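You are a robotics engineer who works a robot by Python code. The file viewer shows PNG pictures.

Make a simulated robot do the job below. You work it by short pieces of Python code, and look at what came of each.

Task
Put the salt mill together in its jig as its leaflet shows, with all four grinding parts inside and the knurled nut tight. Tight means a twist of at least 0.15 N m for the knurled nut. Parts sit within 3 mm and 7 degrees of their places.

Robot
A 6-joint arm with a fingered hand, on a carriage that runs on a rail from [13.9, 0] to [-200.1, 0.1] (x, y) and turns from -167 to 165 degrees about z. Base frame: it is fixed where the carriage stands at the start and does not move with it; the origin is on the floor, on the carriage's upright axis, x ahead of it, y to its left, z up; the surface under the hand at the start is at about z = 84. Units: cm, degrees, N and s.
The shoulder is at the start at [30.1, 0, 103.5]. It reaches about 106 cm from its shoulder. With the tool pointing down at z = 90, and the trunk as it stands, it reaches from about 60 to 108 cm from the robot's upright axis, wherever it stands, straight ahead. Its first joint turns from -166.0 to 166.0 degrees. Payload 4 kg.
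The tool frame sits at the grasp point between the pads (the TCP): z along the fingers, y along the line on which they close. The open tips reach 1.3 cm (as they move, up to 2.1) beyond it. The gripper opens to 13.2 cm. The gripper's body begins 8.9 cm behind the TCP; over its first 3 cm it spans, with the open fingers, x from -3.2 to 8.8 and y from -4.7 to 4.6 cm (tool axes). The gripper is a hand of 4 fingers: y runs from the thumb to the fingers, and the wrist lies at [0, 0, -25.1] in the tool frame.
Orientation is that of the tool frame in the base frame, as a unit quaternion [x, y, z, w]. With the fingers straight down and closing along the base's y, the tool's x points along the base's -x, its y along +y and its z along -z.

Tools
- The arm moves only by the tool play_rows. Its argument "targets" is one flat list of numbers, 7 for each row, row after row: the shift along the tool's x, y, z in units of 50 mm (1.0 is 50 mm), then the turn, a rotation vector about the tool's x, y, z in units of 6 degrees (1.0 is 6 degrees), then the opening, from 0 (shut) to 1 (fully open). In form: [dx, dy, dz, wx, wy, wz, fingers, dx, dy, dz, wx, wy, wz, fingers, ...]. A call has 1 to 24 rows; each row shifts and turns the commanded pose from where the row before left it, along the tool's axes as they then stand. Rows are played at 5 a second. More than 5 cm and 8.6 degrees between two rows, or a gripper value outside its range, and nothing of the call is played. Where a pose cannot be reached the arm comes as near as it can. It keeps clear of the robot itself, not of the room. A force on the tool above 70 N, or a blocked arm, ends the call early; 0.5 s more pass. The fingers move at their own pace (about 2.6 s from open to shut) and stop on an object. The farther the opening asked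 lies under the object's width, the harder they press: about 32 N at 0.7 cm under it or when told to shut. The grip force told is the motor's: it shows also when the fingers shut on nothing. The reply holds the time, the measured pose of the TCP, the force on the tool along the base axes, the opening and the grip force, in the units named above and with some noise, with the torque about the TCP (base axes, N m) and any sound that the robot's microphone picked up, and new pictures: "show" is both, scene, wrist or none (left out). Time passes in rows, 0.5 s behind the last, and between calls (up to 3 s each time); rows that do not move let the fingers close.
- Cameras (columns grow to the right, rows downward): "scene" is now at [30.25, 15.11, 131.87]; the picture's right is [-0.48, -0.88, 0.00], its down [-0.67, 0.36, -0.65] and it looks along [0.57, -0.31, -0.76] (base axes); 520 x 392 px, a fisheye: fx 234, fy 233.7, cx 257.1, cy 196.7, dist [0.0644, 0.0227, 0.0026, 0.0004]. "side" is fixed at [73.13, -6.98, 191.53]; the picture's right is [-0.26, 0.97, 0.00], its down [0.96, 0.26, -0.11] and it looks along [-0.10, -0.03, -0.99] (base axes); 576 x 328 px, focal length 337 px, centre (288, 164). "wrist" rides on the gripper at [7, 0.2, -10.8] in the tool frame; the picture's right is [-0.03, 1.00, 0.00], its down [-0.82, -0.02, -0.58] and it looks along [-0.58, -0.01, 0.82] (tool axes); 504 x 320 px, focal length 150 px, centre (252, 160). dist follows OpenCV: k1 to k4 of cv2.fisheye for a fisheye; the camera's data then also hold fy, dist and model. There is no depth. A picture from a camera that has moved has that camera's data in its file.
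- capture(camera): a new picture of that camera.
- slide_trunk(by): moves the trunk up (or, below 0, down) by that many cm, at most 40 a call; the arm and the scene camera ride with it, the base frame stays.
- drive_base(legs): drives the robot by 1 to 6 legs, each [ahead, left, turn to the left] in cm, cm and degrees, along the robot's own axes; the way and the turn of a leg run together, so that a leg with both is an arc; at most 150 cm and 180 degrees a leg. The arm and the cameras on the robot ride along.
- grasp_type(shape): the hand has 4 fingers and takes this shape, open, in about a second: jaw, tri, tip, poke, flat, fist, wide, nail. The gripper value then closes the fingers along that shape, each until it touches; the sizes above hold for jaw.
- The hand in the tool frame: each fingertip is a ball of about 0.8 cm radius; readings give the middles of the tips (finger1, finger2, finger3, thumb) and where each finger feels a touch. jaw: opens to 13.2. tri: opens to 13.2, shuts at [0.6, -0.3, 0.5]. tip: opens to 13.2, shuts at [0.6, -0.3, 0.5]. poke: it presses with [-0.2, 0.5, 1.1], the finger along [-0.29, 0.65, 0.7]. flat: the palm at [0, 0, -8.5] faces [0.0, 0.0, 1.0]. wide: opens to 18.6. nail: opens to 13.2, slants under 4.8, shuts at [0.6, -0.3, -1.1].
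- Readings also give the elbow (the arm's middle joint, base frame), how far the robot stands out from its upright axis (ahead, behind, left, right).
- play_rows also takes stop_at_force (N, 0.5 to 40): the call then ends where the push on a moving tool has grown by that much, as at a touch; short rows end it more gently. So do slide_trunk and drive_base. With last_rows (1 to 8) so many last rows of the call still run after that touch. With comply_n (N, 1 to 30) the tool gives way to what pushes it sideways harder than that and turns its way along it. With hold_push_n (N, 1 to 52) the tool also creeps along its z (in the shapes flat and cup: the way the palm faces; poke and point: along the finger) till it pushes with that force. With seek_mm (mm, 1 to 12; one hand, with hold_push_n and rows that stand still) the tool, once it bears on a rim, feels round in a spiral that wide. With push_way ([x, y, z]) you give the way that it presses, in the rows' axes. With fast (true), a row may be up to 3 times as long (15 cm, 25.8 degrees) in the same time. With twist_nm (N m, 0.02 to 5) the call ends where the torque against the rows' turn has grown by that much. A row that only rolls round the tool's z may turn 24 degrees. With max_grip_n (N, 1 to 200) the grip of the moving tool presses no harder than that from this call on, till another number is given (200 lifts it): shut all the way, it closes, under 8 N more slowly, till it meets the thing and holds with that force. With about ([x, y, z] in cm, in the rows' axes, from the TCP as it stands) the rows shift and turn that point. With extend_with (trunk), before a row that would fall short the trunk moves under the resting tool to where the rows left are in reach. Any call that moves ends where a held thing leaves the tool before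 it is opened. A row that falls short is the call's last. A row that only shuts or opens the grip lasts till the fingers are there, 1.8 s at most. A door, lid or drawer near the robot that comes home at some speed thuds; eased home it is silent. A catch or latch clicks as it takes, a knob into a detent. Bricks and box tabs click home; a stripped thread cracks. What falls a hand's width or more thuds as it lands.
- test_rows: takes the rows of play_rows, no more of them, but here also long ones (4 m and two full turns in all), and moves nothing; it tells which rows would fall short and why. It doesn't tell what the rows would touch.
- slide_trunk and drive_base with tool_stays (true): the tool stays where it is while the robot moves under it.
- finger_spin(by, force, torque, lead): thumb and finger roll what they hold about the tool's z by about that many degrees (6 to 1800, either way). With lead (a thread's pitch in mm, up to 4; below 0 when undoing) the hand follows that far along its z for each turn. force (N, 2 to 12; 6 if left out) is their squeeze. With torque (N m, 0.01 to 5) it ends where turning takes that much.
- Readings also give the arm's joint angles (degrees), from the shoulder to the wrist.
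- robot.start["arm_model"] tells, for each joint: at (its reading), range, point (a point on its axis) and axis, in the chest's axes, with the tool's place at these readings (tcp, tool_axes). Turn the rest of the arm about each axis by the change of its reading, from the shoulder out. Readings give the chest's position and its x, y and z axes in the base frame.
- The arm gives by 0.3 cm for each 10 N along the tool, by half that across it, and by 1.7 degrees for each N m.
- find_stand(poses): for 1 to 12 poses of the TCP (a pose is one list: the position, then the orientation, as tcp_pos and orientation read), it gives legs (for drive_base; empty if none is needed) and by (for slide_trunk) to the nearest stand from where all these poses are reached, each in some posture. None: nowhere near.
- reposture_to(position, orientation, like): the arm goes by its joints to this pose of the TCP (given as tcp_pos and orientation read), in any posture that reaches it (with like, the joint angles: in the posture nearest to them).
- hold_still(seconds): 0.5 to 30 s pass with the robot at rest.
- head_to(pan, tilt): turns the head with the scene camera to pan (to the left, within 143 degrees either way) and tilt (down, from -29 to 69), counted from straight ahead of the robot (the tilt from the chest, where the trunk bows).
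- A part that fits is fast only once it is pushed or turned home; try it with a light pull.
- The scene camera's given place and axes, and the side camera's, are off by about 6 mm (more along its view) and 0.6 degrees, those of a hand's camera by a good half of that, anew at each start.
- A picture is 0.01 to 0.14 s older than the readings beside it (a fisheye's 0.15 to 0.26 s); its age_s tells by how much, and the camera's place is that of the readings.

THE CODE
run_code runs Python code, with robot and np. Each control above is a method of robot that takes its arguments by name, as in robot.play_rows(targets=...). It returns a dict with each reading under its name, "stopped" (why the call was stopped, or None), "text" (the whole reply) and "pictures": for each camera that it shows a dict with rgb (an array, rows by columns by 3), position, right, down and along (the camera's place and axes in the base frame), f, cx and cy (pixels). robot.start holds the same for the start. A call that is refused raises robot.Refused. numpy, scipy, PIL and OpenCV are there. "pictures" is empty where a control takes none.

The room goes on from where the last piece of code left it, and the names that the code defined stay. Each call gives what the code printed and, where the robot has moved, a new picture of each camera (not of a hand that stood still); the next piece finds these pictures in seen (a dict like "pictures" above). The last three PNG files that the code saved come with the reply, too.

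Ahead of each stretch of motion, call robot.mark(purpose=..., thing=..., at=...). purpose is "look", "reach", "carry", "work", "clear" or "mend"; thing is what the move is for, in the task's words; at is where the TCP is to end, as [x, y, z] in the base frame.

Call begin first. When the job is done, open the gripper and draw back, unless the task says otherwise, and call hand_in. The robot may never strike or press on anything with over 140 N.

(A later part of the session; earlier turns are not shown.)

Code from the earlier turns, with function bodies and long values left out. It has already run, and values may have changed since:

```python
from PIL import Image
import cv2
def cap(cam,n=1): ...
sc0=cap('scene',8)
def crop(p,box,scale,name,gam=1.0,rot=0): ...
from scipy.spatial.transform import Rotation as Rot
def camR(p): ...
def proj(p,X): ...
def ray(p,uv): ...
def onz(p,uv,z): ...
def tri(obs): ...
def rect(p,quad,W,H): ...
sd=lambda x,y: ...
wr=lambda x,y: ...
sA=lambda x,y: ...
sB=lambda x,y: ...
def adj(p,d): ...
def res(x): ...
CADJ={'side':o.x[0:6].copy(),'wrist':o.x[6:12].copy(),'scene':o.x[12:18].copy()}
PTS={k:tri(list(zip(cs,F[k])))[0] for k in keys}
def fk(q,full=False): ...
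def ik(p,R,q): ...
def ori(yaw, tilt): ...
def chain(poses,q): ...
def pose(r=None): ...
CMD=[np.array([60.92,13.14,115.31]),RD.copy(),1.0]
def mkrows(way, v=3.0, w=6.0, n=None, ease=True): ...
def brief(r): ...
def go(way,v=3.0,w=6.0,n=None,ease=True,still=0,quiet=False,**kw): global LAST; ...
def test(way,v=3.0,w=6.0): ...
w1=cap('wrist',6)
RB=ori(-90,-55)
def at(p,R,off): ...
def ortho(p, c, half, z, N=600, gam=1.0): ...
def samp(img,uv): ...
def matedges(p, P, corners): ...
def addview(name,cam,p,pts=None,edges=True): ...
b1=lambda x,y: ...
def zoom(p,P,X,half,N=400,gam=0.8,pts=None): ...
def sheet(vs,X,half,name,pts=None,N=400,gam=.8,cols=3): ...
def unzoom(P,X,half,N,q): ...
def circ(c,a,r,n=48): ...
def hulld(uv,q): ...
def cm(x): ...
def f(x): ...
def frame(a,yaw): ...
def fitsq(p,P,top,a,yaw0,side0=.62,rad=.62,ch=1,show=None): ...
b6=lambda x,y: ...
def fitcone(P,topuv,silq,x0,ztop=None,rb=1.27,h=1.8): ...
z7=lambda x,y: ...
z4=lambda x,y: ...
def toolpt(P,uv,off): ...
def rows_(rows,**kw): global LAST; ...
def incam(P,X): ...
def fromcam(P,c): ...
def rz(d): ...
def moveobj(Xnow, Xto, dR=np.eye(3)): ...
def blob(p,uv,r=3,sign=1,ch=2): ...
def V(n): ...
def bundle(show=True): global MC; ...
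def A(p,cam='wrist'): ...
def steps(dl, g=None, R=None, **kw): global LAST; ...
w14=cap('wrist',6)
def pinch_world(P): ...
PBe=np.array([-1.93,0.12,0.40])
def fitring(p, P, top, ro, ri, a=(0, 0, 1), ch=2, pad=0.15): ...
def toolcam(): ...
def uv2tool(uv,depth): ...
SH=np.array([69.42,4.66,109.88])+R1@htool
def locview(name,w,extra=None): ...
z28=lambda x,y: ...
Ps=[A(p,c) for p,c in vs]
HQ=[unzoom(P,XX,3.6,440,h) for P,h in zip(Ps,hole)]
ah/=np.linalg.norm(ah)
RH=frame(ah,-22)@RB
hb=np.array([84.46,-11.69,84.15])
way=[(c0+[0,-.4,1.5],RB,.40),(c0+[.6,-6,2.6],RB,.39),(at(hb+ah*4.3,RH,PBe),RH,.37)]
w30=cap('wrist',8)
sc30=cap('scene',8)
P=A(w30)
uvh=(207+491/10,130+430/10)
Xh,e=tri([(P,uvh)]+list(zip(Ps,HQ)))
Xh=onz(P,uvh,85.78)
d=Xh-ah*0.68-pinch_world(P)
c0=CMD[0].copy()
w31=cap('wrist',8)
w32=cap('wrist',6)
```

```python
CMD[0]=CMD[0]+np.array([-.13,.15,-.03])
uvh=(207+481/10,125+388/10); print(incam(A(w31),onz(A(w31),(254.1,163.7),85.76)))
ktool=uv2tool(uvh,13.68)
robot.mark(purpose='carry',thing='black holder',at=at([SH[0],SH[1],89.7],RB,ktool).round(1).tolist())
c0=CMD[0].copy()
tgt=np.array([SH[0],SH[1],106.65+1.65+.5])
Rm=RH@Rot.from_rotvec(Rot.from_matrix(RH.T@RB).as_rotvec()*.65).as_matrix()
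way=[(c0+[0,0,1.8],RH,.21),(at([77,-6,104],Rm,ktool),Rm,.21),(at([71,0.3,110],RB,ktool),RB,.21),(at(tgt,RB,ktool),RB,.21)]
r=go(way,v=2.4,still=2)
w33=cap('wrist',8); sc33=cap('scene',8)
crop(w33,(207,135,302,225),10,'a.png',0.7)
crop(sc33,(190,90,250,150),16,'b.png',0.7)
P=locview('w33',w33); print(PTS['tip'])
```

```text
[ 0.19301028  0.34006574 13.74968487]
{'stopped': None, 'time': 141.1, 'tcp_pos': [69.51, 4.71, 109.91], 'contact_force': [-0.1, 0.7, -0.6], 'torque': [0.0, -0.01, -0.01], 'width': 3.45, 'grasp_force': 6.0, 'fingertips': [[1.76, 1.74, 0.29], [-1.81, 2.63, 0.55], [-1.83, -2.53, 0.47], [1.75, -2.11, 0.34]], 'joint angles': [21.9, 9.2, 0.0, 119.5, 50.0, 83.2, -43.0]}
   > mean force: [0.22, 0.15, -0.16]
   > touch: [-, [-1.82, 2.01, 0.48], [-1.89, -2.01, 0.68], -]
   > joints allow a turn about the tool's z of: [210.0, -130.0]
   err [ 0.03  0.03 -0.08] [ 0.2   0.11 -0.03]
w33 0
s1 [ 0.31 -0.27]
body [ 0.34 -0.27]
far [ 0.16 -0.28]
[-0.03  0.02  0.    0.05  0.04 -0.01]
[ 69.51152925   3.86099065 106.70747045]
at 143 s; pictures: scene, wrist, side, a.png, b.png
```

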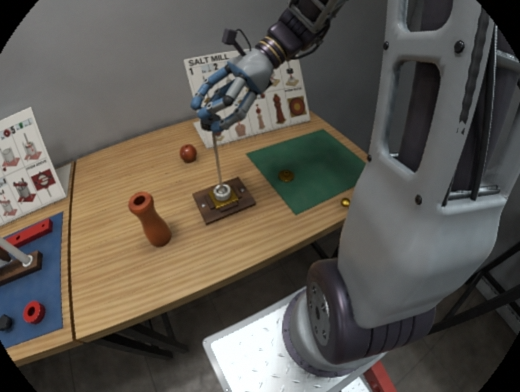

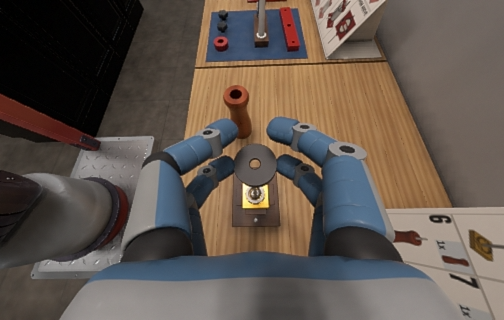

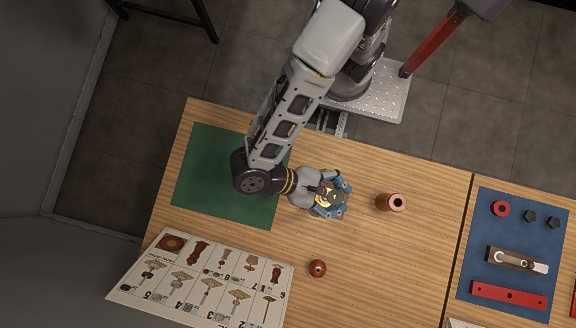

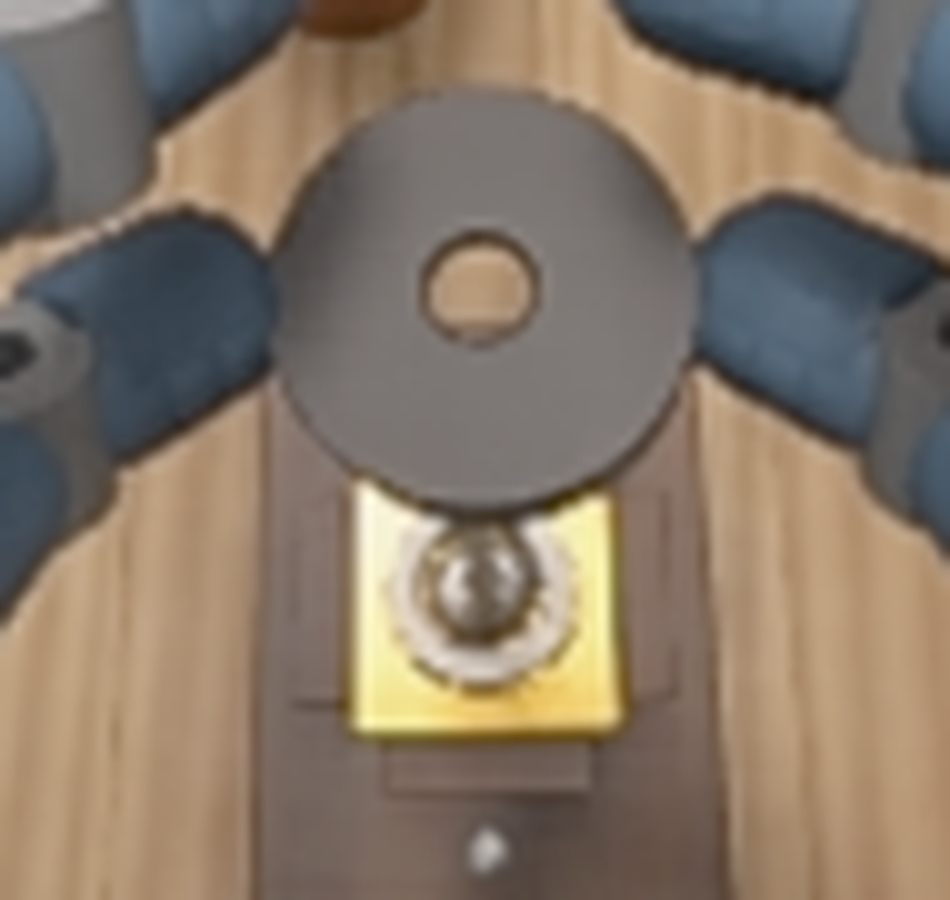

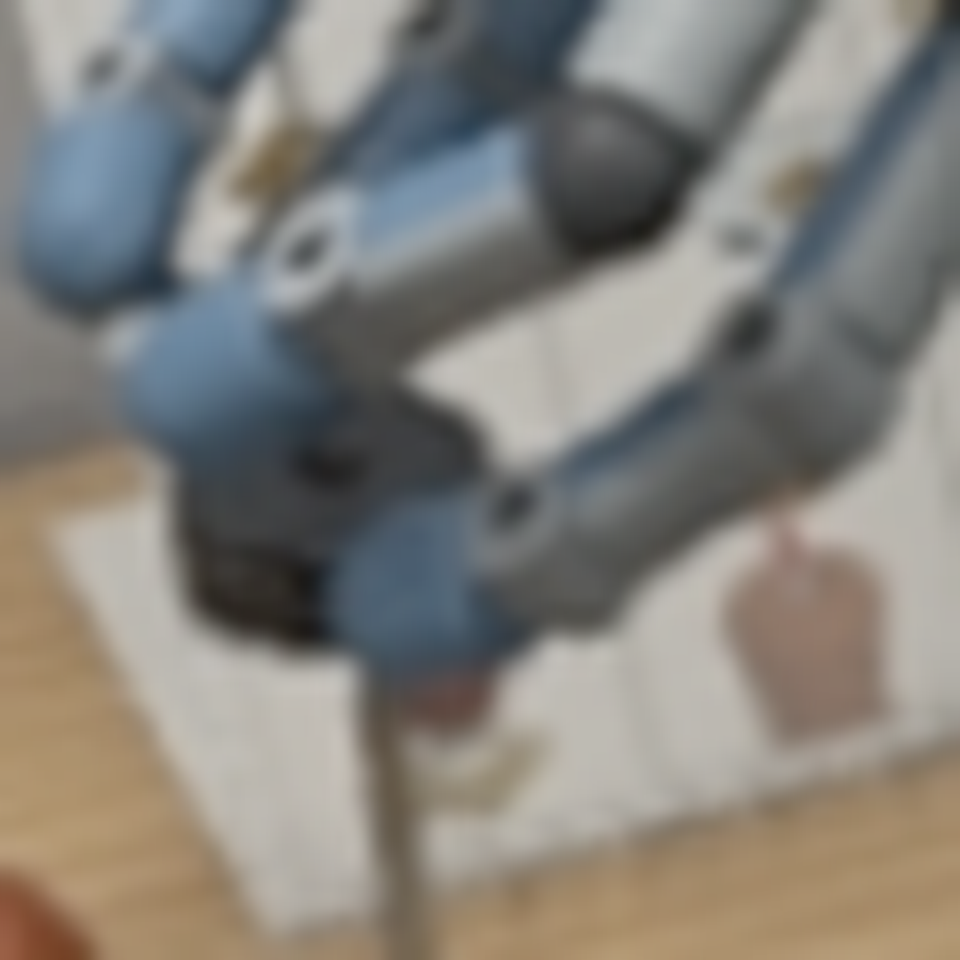

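```python
uvh=(207+480/10,135+288/10); dd=ray(P,uvh); Xh=P['position']+dd*13.7/(dd@P['along']); print(Xh,tri([(P,uvh),(A(sc33,'scene'),(190+335/16,90+463/16))]))
d=(PTS['tip']-Xh)*[1,1,0]; print(d); assert np.abs(d).max()<.2
r=steps([d+[0,0,-.2]]+[[0,0,-.45]]*2+[[0,0,-.3]]*4,stop_at_force=1.5)
w34=cap('wrist',6)
crop(w34,(207,135,302,225),10,'a.png',0.7)
```

```text
[ 69.61643038   3.94312042 108.74744409] (array([ 69.60167588,   3.98498511, 108.51534899]), [array([-0.2,  0.4]), array([-0.2, -0. ])])
[-0.10490113 -0.08212978 -0.        ]
{'stopped': None, 'time': 146.5, 'tcp_pos': [69.31, 4.64, 107.55], 'contact_force': [-0.3, 0.7, -0.6], 'torque': [-0.02, -0.02, 0.03], 'width': 3.45, 'grasp_force': 5.7, 'fingertips': [[1.76, 1.74, 0.29], [-1.81, 2.63, 0.55], [-1.83, -2.53, 0.47], [1.75, -2.11, 0.34]], 'joint angles': [22.1, 11.0, 0.0, 121.3, 50.3, 81.0, -45.9]}
   > touch: [-, [-1.8, 2.03, 0.48], [-1.94, -2.03, 0.57], -]
   > joints allow a turn about the tool's z of: [210.0, -120.0]
   err [-0.06  0.04 -0.14]
at 147 s; pictures: scene, wrist, side, a.png
```

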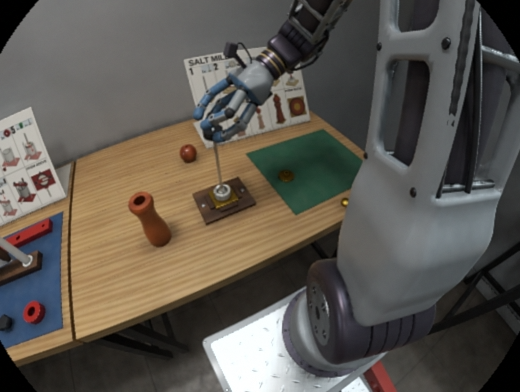

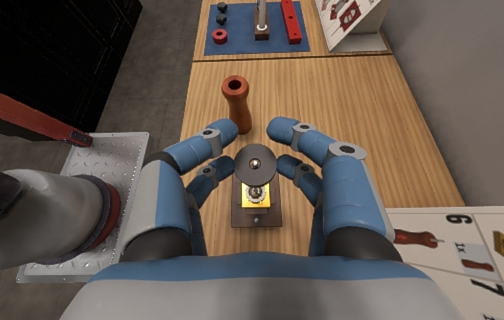

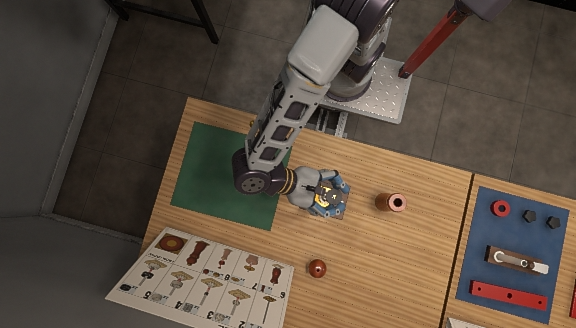

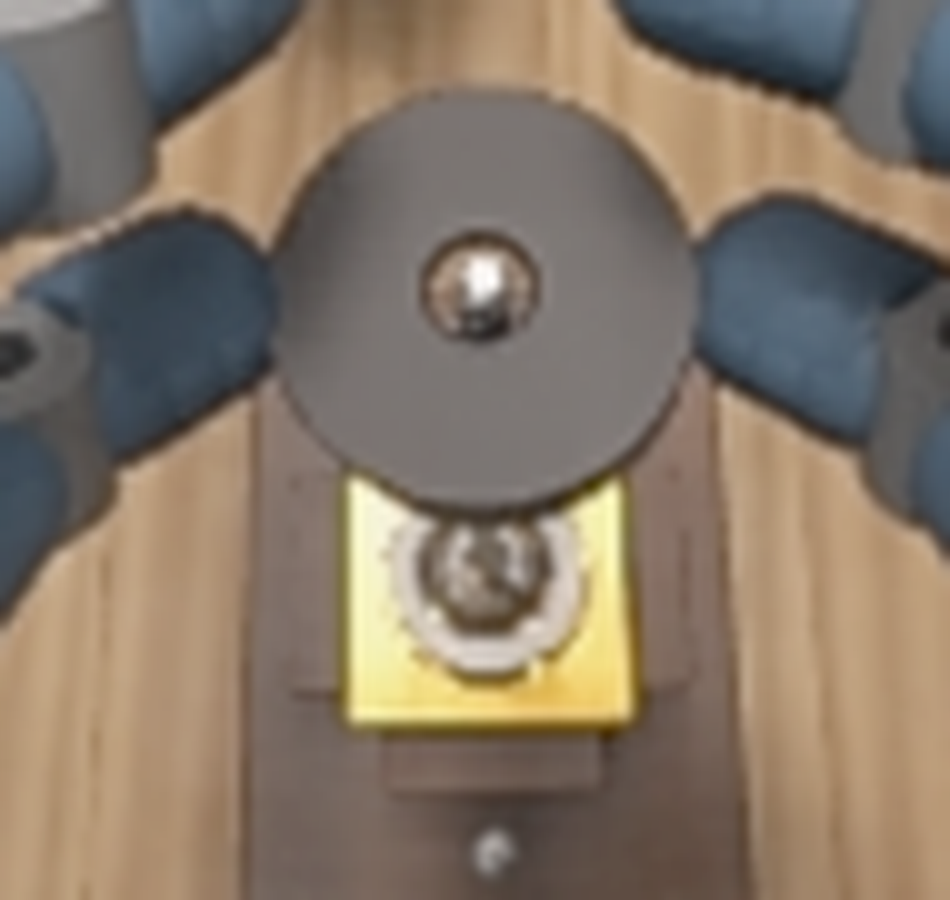

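```python
r=steps([[.02,0,-.45]]+[[0,0,-.45]]*3+[[0,0,-1.13]]*12+[[0,0,-.25]]*8,stop_at_force=2.0)
w35=cap('wrist',6); sc35=cap('scene',6)
crop(w35,(212,130,302,215),11,'a.png',0.8)
crop(sc35,(190,150,260,220),12,'b.png',0.7)
```

```text
{'stopped': "stopped in row 23: the force on the tool changed by as much as was asked; the commanded pose now lies on the row's line, as far along as the tool got", 'time': 157.1, 'tcp_pos': [69.33, 4.44, 91.1], 'contact_force': [-0.4, 0.6, -0.2], 'torque': [0.0, 0.0, 0.0], 'width': 3.45, 'grasp_force': 5.6, 'fingertips': [[1.76, 1.74, 0.29], [-1.81, 2.63, 0.55], [-1.81, -2.4, 0.49], [1.75, -2.11, 0.34]], 'joint angles': [22.2, 29.1, 0.0, 127.9, 56.1, 66.1, -66.5]}
   > touch: [-, [-1.76, 2.0, 0.46], [-1.84, -2.0, 0.53], -]
   > joints allow a turn about the tool's z of: [230.0, -100.0]
   > stopped in row 23: the force on the tool changed by as much as was asked; the commanded pose now lies on the row's line, as far along as the tool got
   err [-0.06 -0.16  0.77]
at 158 s; pictures: scene, wrist, side, a.png, b.png
```

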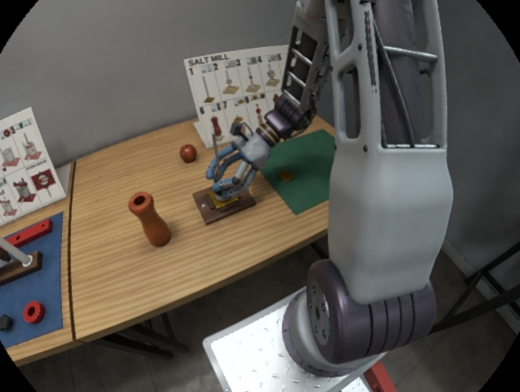

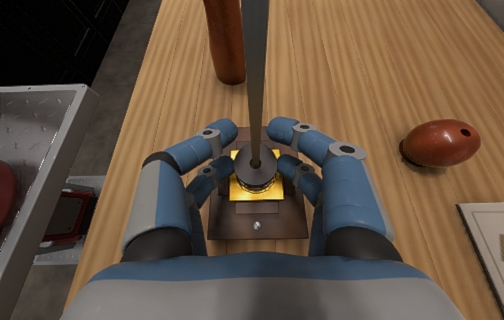

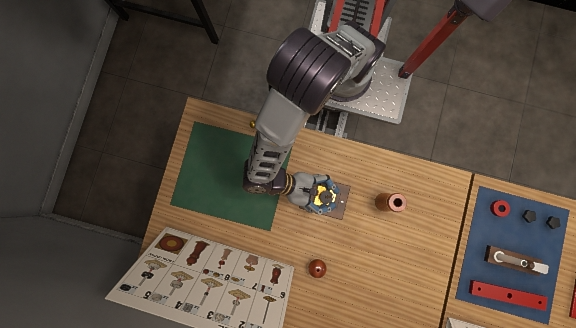

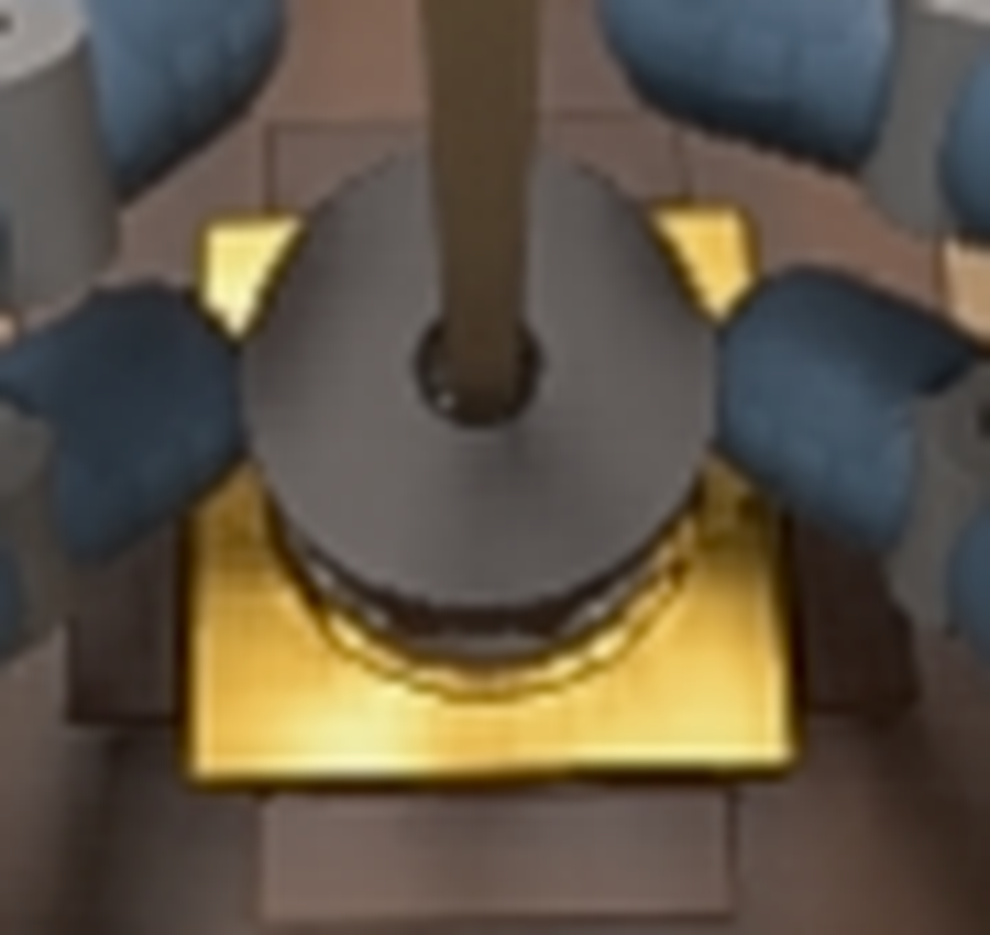

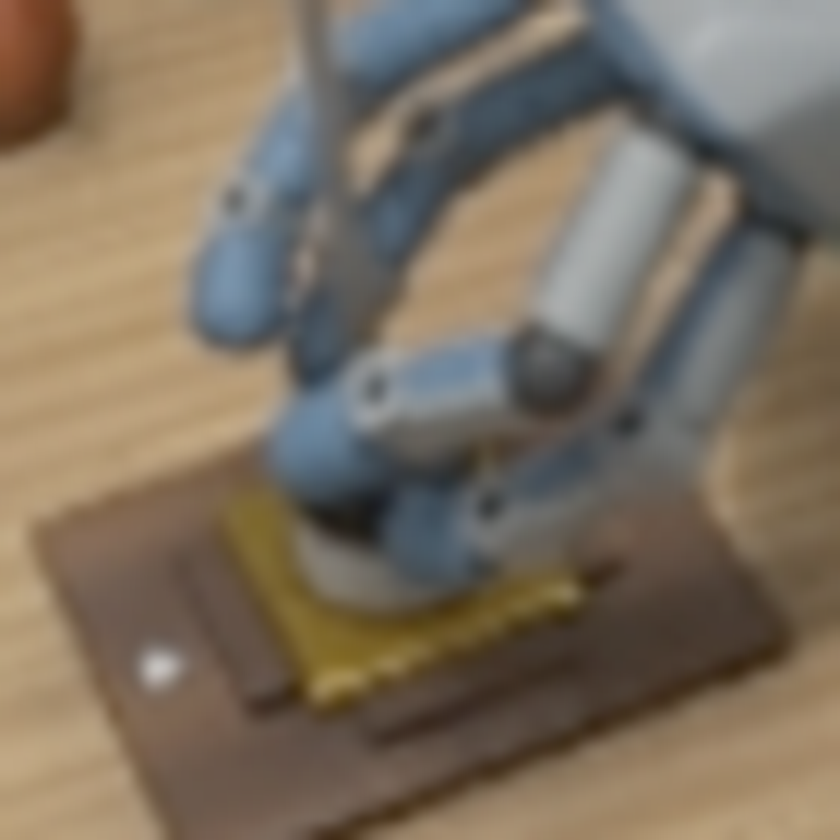

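```python
def sideview(p,P,c,z0,z1,half,N=40,gam=.7):
    # picture in the upright plane through c that faces the camera
    v=np.array(c[:2])-P['position'][:2]; v/=np.linalg.norm(v); e=np.array([v[1],-v[0],0])
    U,Z=np.meshgrid(np.arange(-half,half,1/N),np.arange(z1,z0,-1/N))
    X=np.array([c[0],c[1],0])+U[...,None]*e+Z[...,None]*np.array([0,0,1])
    uv=proj(P,X.reshape(-1,3)).reshape(*U.shape,2).astype(np.float32)-.5
    a=np.ascontiguousarray((255*(cv2.remap(p['rgb'],uv[...,0],uv[...,1],cv2.INTER_CUBIC)/255.)**gam).astype(np.uint8))
    for z in range(int(np.ceil(z0)),int(z1)+1):
        y=int((z1-z)*N); cv2.line(a,(0,y),(10,y),(255,255,0),1); cv2.putText(a,str(z),(12,y+4),0,.35,(255,255,0),1)
    for u in range(-int(half),int(half)+1): cv2.line(a,(int((u+half)*N),0),(int((u+half)*N),8),(255,255,0),1)
    cv2.line(a,(int(half*N),0),(int(half*N),a.shape[0]),(0,255,255),1)
    return a
B=PTS['body']; print(B)
Image.fromarray(np.hstack([sideview(p,A(p,c),B,81,101,4.5,40) for p,c in ((w14,'wrist'),(w1,'wrist'),(w30,'wrist'),(sc0,'scene'))])).save('a.png')
def handpts(g):
    y=.8+6.6*g; pts=[]
    for sx in(1.8,-1.8):
        for sy in(1,-1):
            k=[(sx,sy*y,.5),(sx,sy*min(y+1.4,7.6),-1.0),(sx,sy*min(y+2.9,7.2),-3.5),(sx,sy*3.3,-8.5)]
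            for a,b in zip(k[:-1],k[1:]): pts+=list(np.linspace(a,b,4))
    for x in(-2.3,0,2.3):
        for yy in(-3.7,0,3.7):
            for z in(-9.6,-12,-14): pts.append((x,yy,z))
    pts+=[(7.8,0,-9.9),(7.8,0,-12),(5.5,0,-10)]
    return np.array(pts,float)
def clearance(way,obs,v=3,w=6):
    rows,Pi,Ri,Gi=mkrows(way,v,w); out=[]
    for p,R,g in zip(Pi,Ri,Gi):
        H=p+handpts(g)@R.T
        out.append([round(float((np.hypot(np.clip(np.hypot(H[:,0]-o[0],H[:,1]-o[1])-o[3],0,None),np.clip(H[:,2]-o[2],0,None))-1).min()),1) for o in obs])
    print(len(rows),out)
RV=ori(-90,0)
c0=CMD[0].copy(); g0=CMD[2]; CMD[2]=.39
way=[(c0+[0,-.5,1.2],RB,.39),(c0+[-.3,-6,4],RB,.4),([66.5,-1.5,107.5],ori(-90,-38),.42),([65.5,9,111],ori(-90,-17),.45),([66.05,21,105],ori(-90,-2),.45),([66.05,22.4,101],RV,.45)]
clearance(way,[(69.5,3.9,106.7,.35),(66.05,22.4,97.9,2.6)],v=3.0); test(way,v=3.0); CMD[2]=g0
```

```text
[66.05047128 22.363512   97.90100674]
19 [[1.9, 13.3], [1.8, 14.7], [3.0, 18.0], [3.6, 18.9], [3.2, 18.9], [2.8, 19.5], [2.5, 20.5], [2.7, 21.3], [2.4, 20.8], [2.0, 18.9], [2.0, 16.7], [3.8, 14.9], [6.0, 13.0], [8.5, 10.9], [11.0, 8.8], [13.2, 6.8], [14.5, 4.7], [15.1, 2.9], [15.3, 2.0]]
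19 every row is in reach
fingertips at the last pose, as now bent (base frame): [[67.8, 24.3, 100.7], [68.7, 20.7, 100.5], [63.6, 20.7, 100.5], [64.0, 24.3, 100.7]]
at 161 s; pictures: scene, wrist, side, a.png
```

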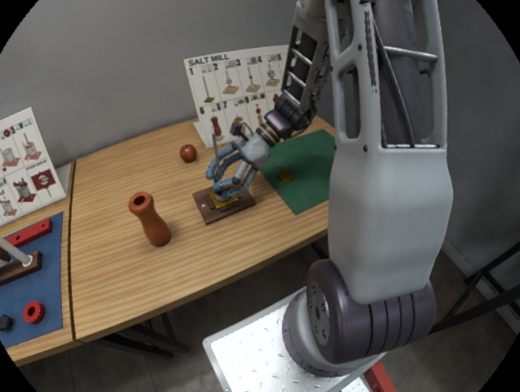

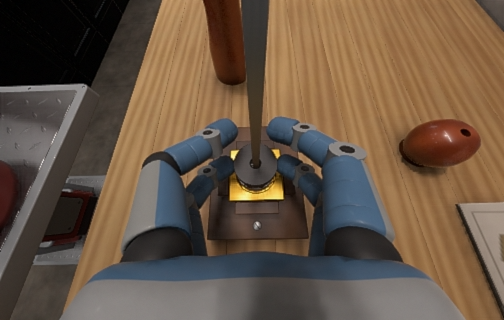

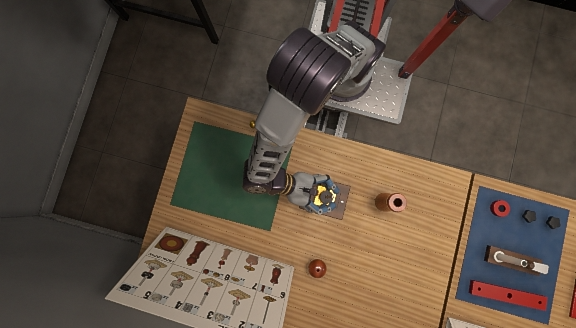

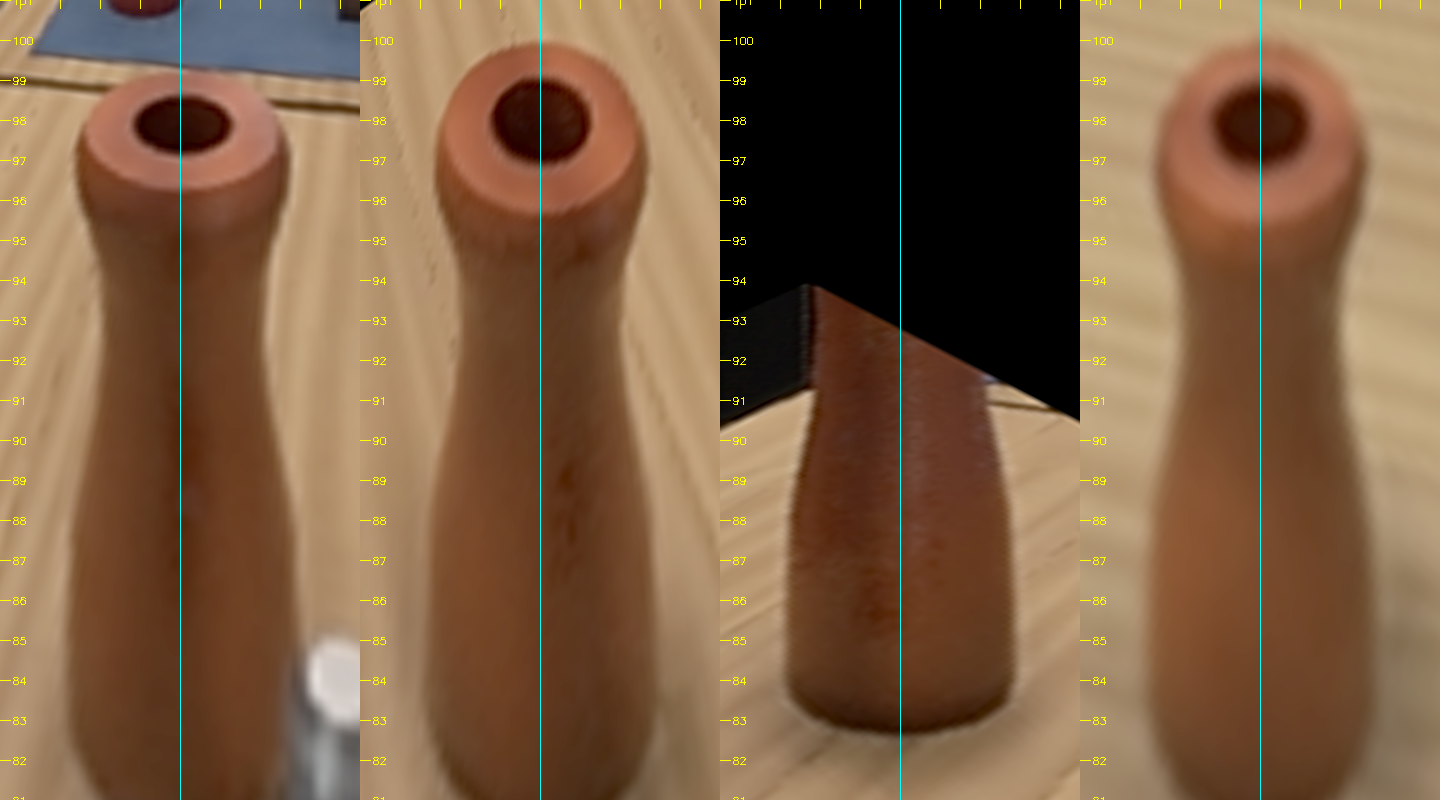

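```python
robot.mark(purpose='clear',thing='black holder',at=(CMD[0]+[0,-6,4]).round(1).tolist())
r=rows_([[0,0,0,0,0,0,.39]])
robot.mark(purpose='reach',thing='mill body',at=[66.05,22.35,97.25])
way[-2]=(way[-2][0],way[-2][1],.47); way[-1]=([66.0,22.35,100.8],RV,.47)
r=go(way,v=3.0,still=2)
w36=cap('wrist',8); sc36=cap('scene',8); sd36=cap('side',8)
crop(w36,(192,110,322,250),7,'a.png',0.7)
crop(sc36,(190,150,260,220),12,'b.png',0.7)
```

```text
{'stopped': None, 'time': 161.6, 'tcp_pos': [69.33, 4.44, 91.12], 'contact_force': [-0.5, 0.8, 0.0], 'torque': [0.01, -0.01, 0.0], 'width': 5.14, 'grasp_force': 0.1, 'fingertips': [[1.83, 3.28, 0.47], [-1.78, 3.38, 0.58], [-1.85, -3.4, 0.49], [1.86, -3.22, 0.51]], 'joint angles': [22.2, 29.1, 0.0, 127.9, 56.1, 66.1, -66.5]}
   > mean force: [0.05, -0.06, 0.12]
   > joints allow a turn about the tool's z of: [230.0, -100.0]
{'stopped': None, 'time': 165.9, 'tcp_pos': [65.98, 22.5, 100.91], 'contact_force': [-0.4, -0.1, 0.3], 'torque': [0.02, 0.0, 0.02], 'width': 6.12, 'grasp_force': 0.1, 'fingertips': [[1.83, 3.8, 0.49], [-1.75, 3.92, 0.53], [-1.76, -3.95, 0.44], [1.82, -3.88, 0.53]], 'joint angles': [-31.9, 8.0, 0.0, 118.3, 0.3, 54.0, 31.8]}
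   > mean force: [0.49, 0.14, -0.34]
   > joints allow a turn about the tool's z of: [140.0, -200.0]
   err [-0.02  0.15  0.11] [ 0.08  0.24 -0.16]
at 166 s; pictures: scene, wrist, side, a.png, b.png
```

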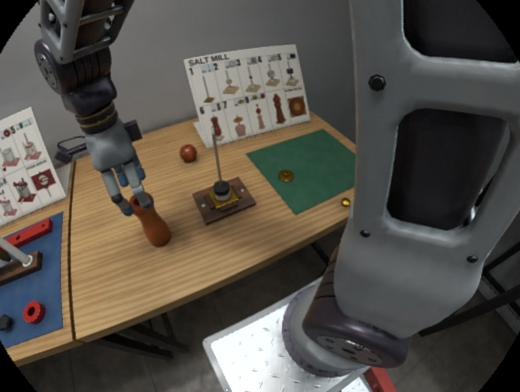

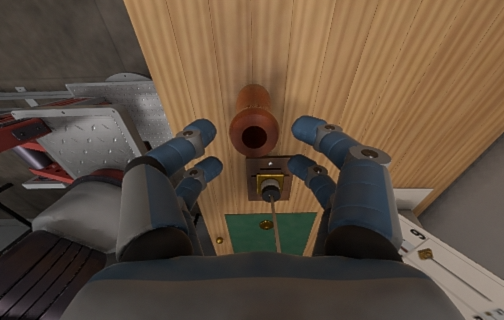

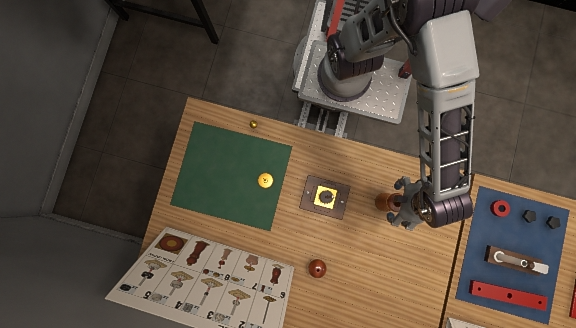

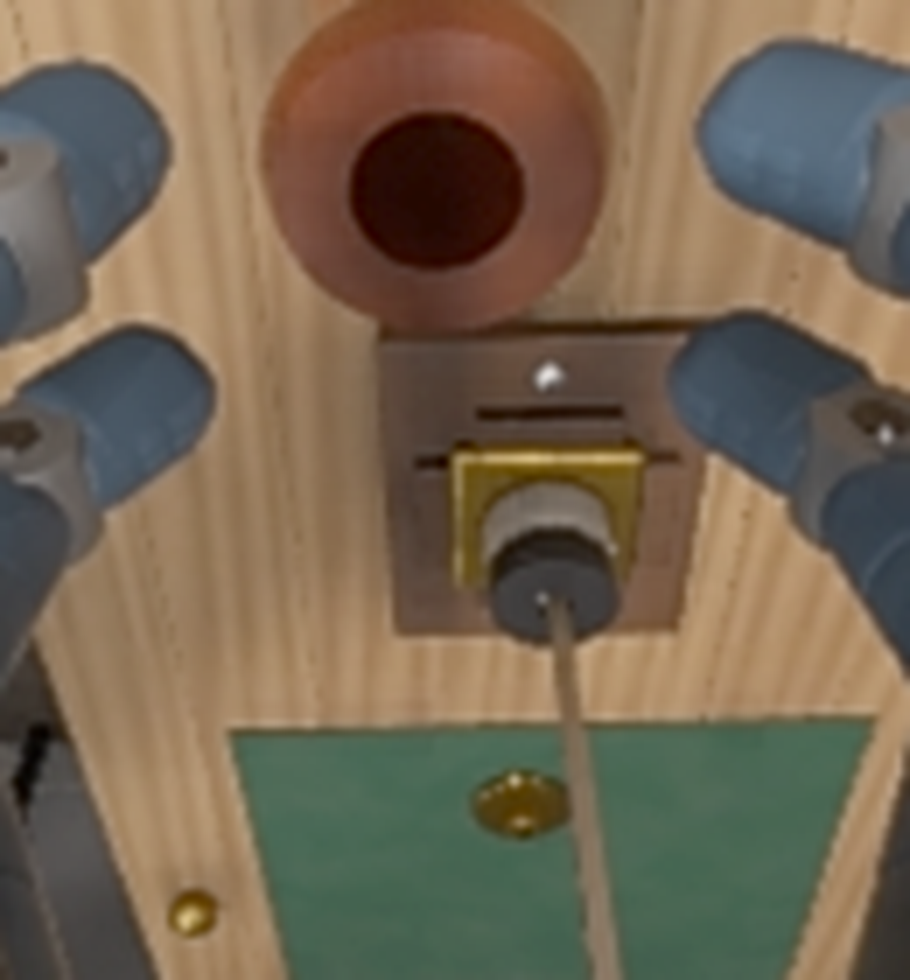

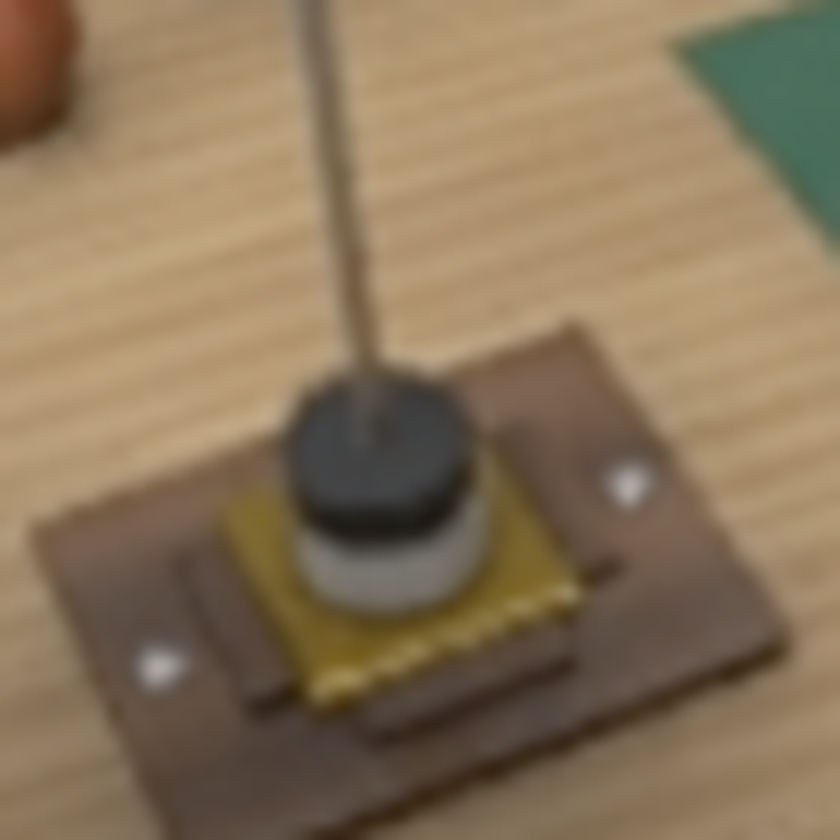

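```python
addview('w36','wrist',w36,{'body':blob(w36,(254.4,137.1),14,-1,0),'s2':blob(w36,(270.3,163.6)),'nut':(192+192/7,110+912/7)}); print(V('w36')['pts'])
V('w36')['pts']['body']=np.array([192+437/7,110+190.5/7])
bundle(False); P=A(w36); print(w36['dv'].round(2),CADJ['wrist'].round(2),PTS['body'],PTS['tip'])
C=toolcam(); 
lo=uv2tool((255.15,165.6),(np.array([-1.8,0,.5])-C['position'])@C['along']); hi=uv2tool((254.1,130.0),(np.array([1.8,0,.5])-C['position'])@C['along']); print(lo,hi)
def tool2world(P,t):
    C=toolcam(); return fromcam(P,incam(C,t))
cen=np.array([-.06,.1,.45])
Xb=onz(P,V('w36')['pts']['body'],97.9); print(Xb,tool2world(P,cen))
d=np.r_[Xb[:2],96.75]-tool2world(P,cen); print(d)
c0=CMD[0].copy()
r=go([(c0+d*[1,1,.4],RV,.47),(c0+d,RV,.47)],v=1.0)
w37=cap('wrist',8); sc37=cap('scene',8)
crop(w37,(192,80,322,200),8,'a.png',0.7)
crop(sc37,(105,165,185,255),10,'b.png',0.7)
```

```text
w36 100
{'body': array([253.84669033, 137.68766155]), 's2': array([270.31799885, 163.62593445]), 'nut': (219.42857142857142, 240.28571428571428)}
[-0.08 -0.01 -0.    0.02  0.05  0.06] [-0.21  0.22 -0.01  0.05  0.07 -0.12] [66.06432695 22.34063822 97.92805799] [ 69.50297408   3.83853353 106.74053749]
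[-1.92719613  0.00745798  0.40991759] [ 1.71334242 -0.02306797  0.43809725]
[66.07082096 22.32737019 97.9       ] [ 66.17988977  22.4351374  100.3331683 ]
[-0.1090688  -0.10776721 -3.5831683 ]
{'stopped': None, 'time': 167.6, 'tcp_pos': [66.09, 22.34, 97.23], 'contact_force': [0.3, -0.2, 0.4], 'torque': [-0.01, 0.01, 0.01], 'width': 6.12, 'grasp_force': 0.1, 'fingertips': [[1.83, 3.8, 0.49], [-1.75, 3.92, 0.53], [-1.76, -3.95, 0.44], [1.82, -3.88, 0.53]], 'joint angles': [-31.7, 10.6, 0.0, 121.2, 0.3, 48.4, 31.7]}
   > joints allow a turn about the tool's z of: [140.0, -200.0]
   err [0.2  0.1  0.01] [ 0.08  0.24 -0.16]
at 168 s; pictures: scene, wrist, side, a.png, b.png
```

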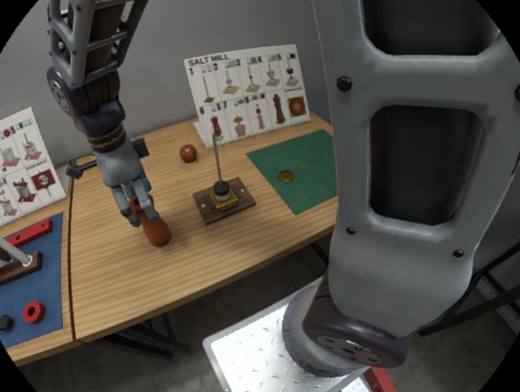

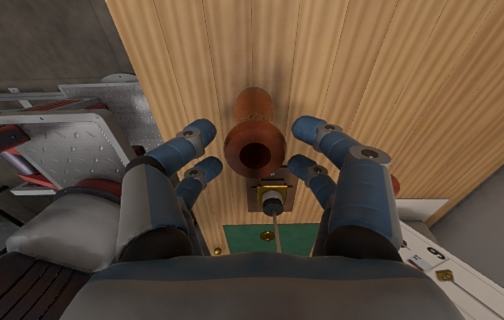

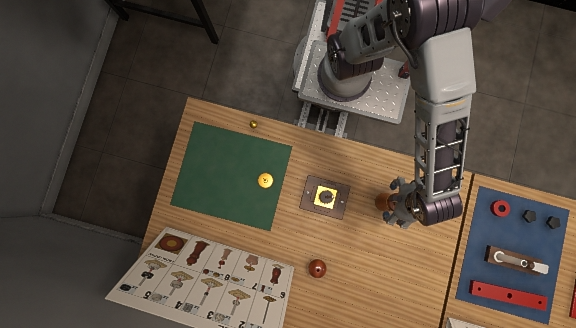

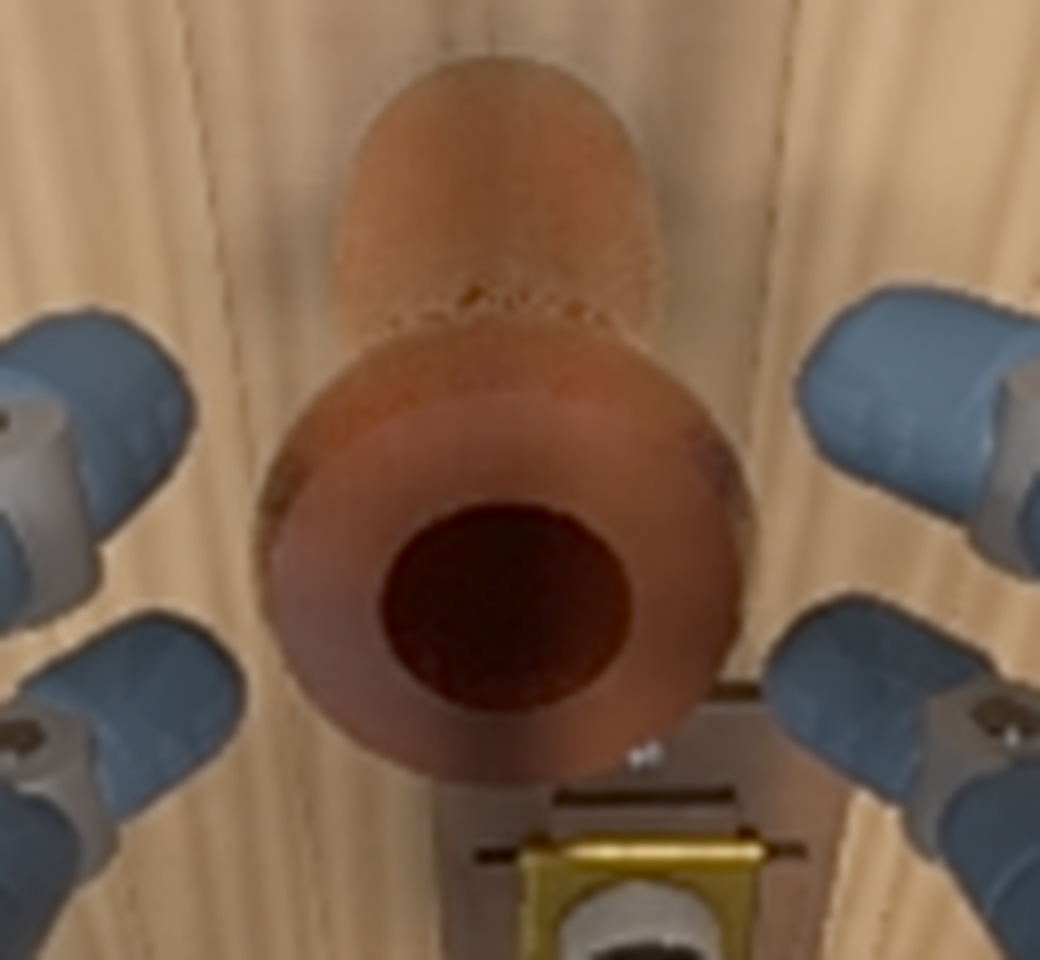

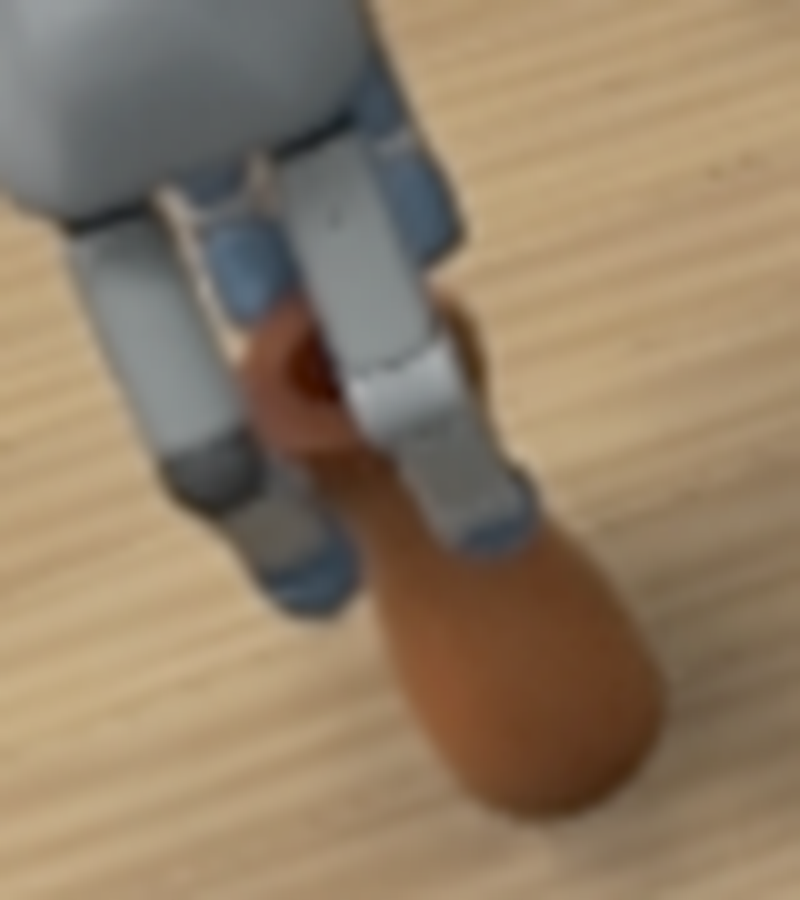

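```python
P=A(w37); uvb=(192+506/8,80+607/8)
C=toolcam(); dd=ray(C,uvb); hb_t=C['position']+dd*((.45-1.15)-C['position'][2])/dd[2]; print('hole in tool',hb_t)
e=hb_t[:2]-np.array([-.1,0.0]); print(e)
r=steps([RV@np.r_[e,0],[0,0,0]],g=[.42,.22],max_grip_n=10)
w38=cap('wrist',8); sc38=cap('scene',8)
crop(w38,(192,80,322,200),8,'a.png',0.7)
crop(sc38,(105,165,185,255),10,'b.png',0.7)
```

```text
hole in tool [-0.06713246  0.02405724 -0.7       ]
[0.03286754 0.02405724]
{'stopped': None, 'time': 169.3, 'tcp_pos': [66.09, 22.33, 97.21], 'contact_force': [-0.2, -0.1, -0.2], 'torque': [0.03, 0.03, -0.03], 'width': 3.47, 'grasp_force': 7.5, 'fingertips': [[1.81, 2.49, 0.49], [-1.84, 2.52, 0.53], [-1.8, -2.5, 0.52], [1.88, -2.44, 0.53]], 'joint angles': [-31.7, 10.6, 0.0, 121.2, 0.3, 48.4, 31.7]}
   > touch: [[1.55, 2.07, 0.33], [-1.52, 2.08, 0.4], [-1.43, -1.98, 0.44], [1.42, -1.97, 0.38]]
   > joints allow a turn about the tool's z of: [140.0, -200.0]
   err [ 0.18  0.05 -0.01]
at 169 s; pictures: scene, wrist, side, a.png, b.png
```

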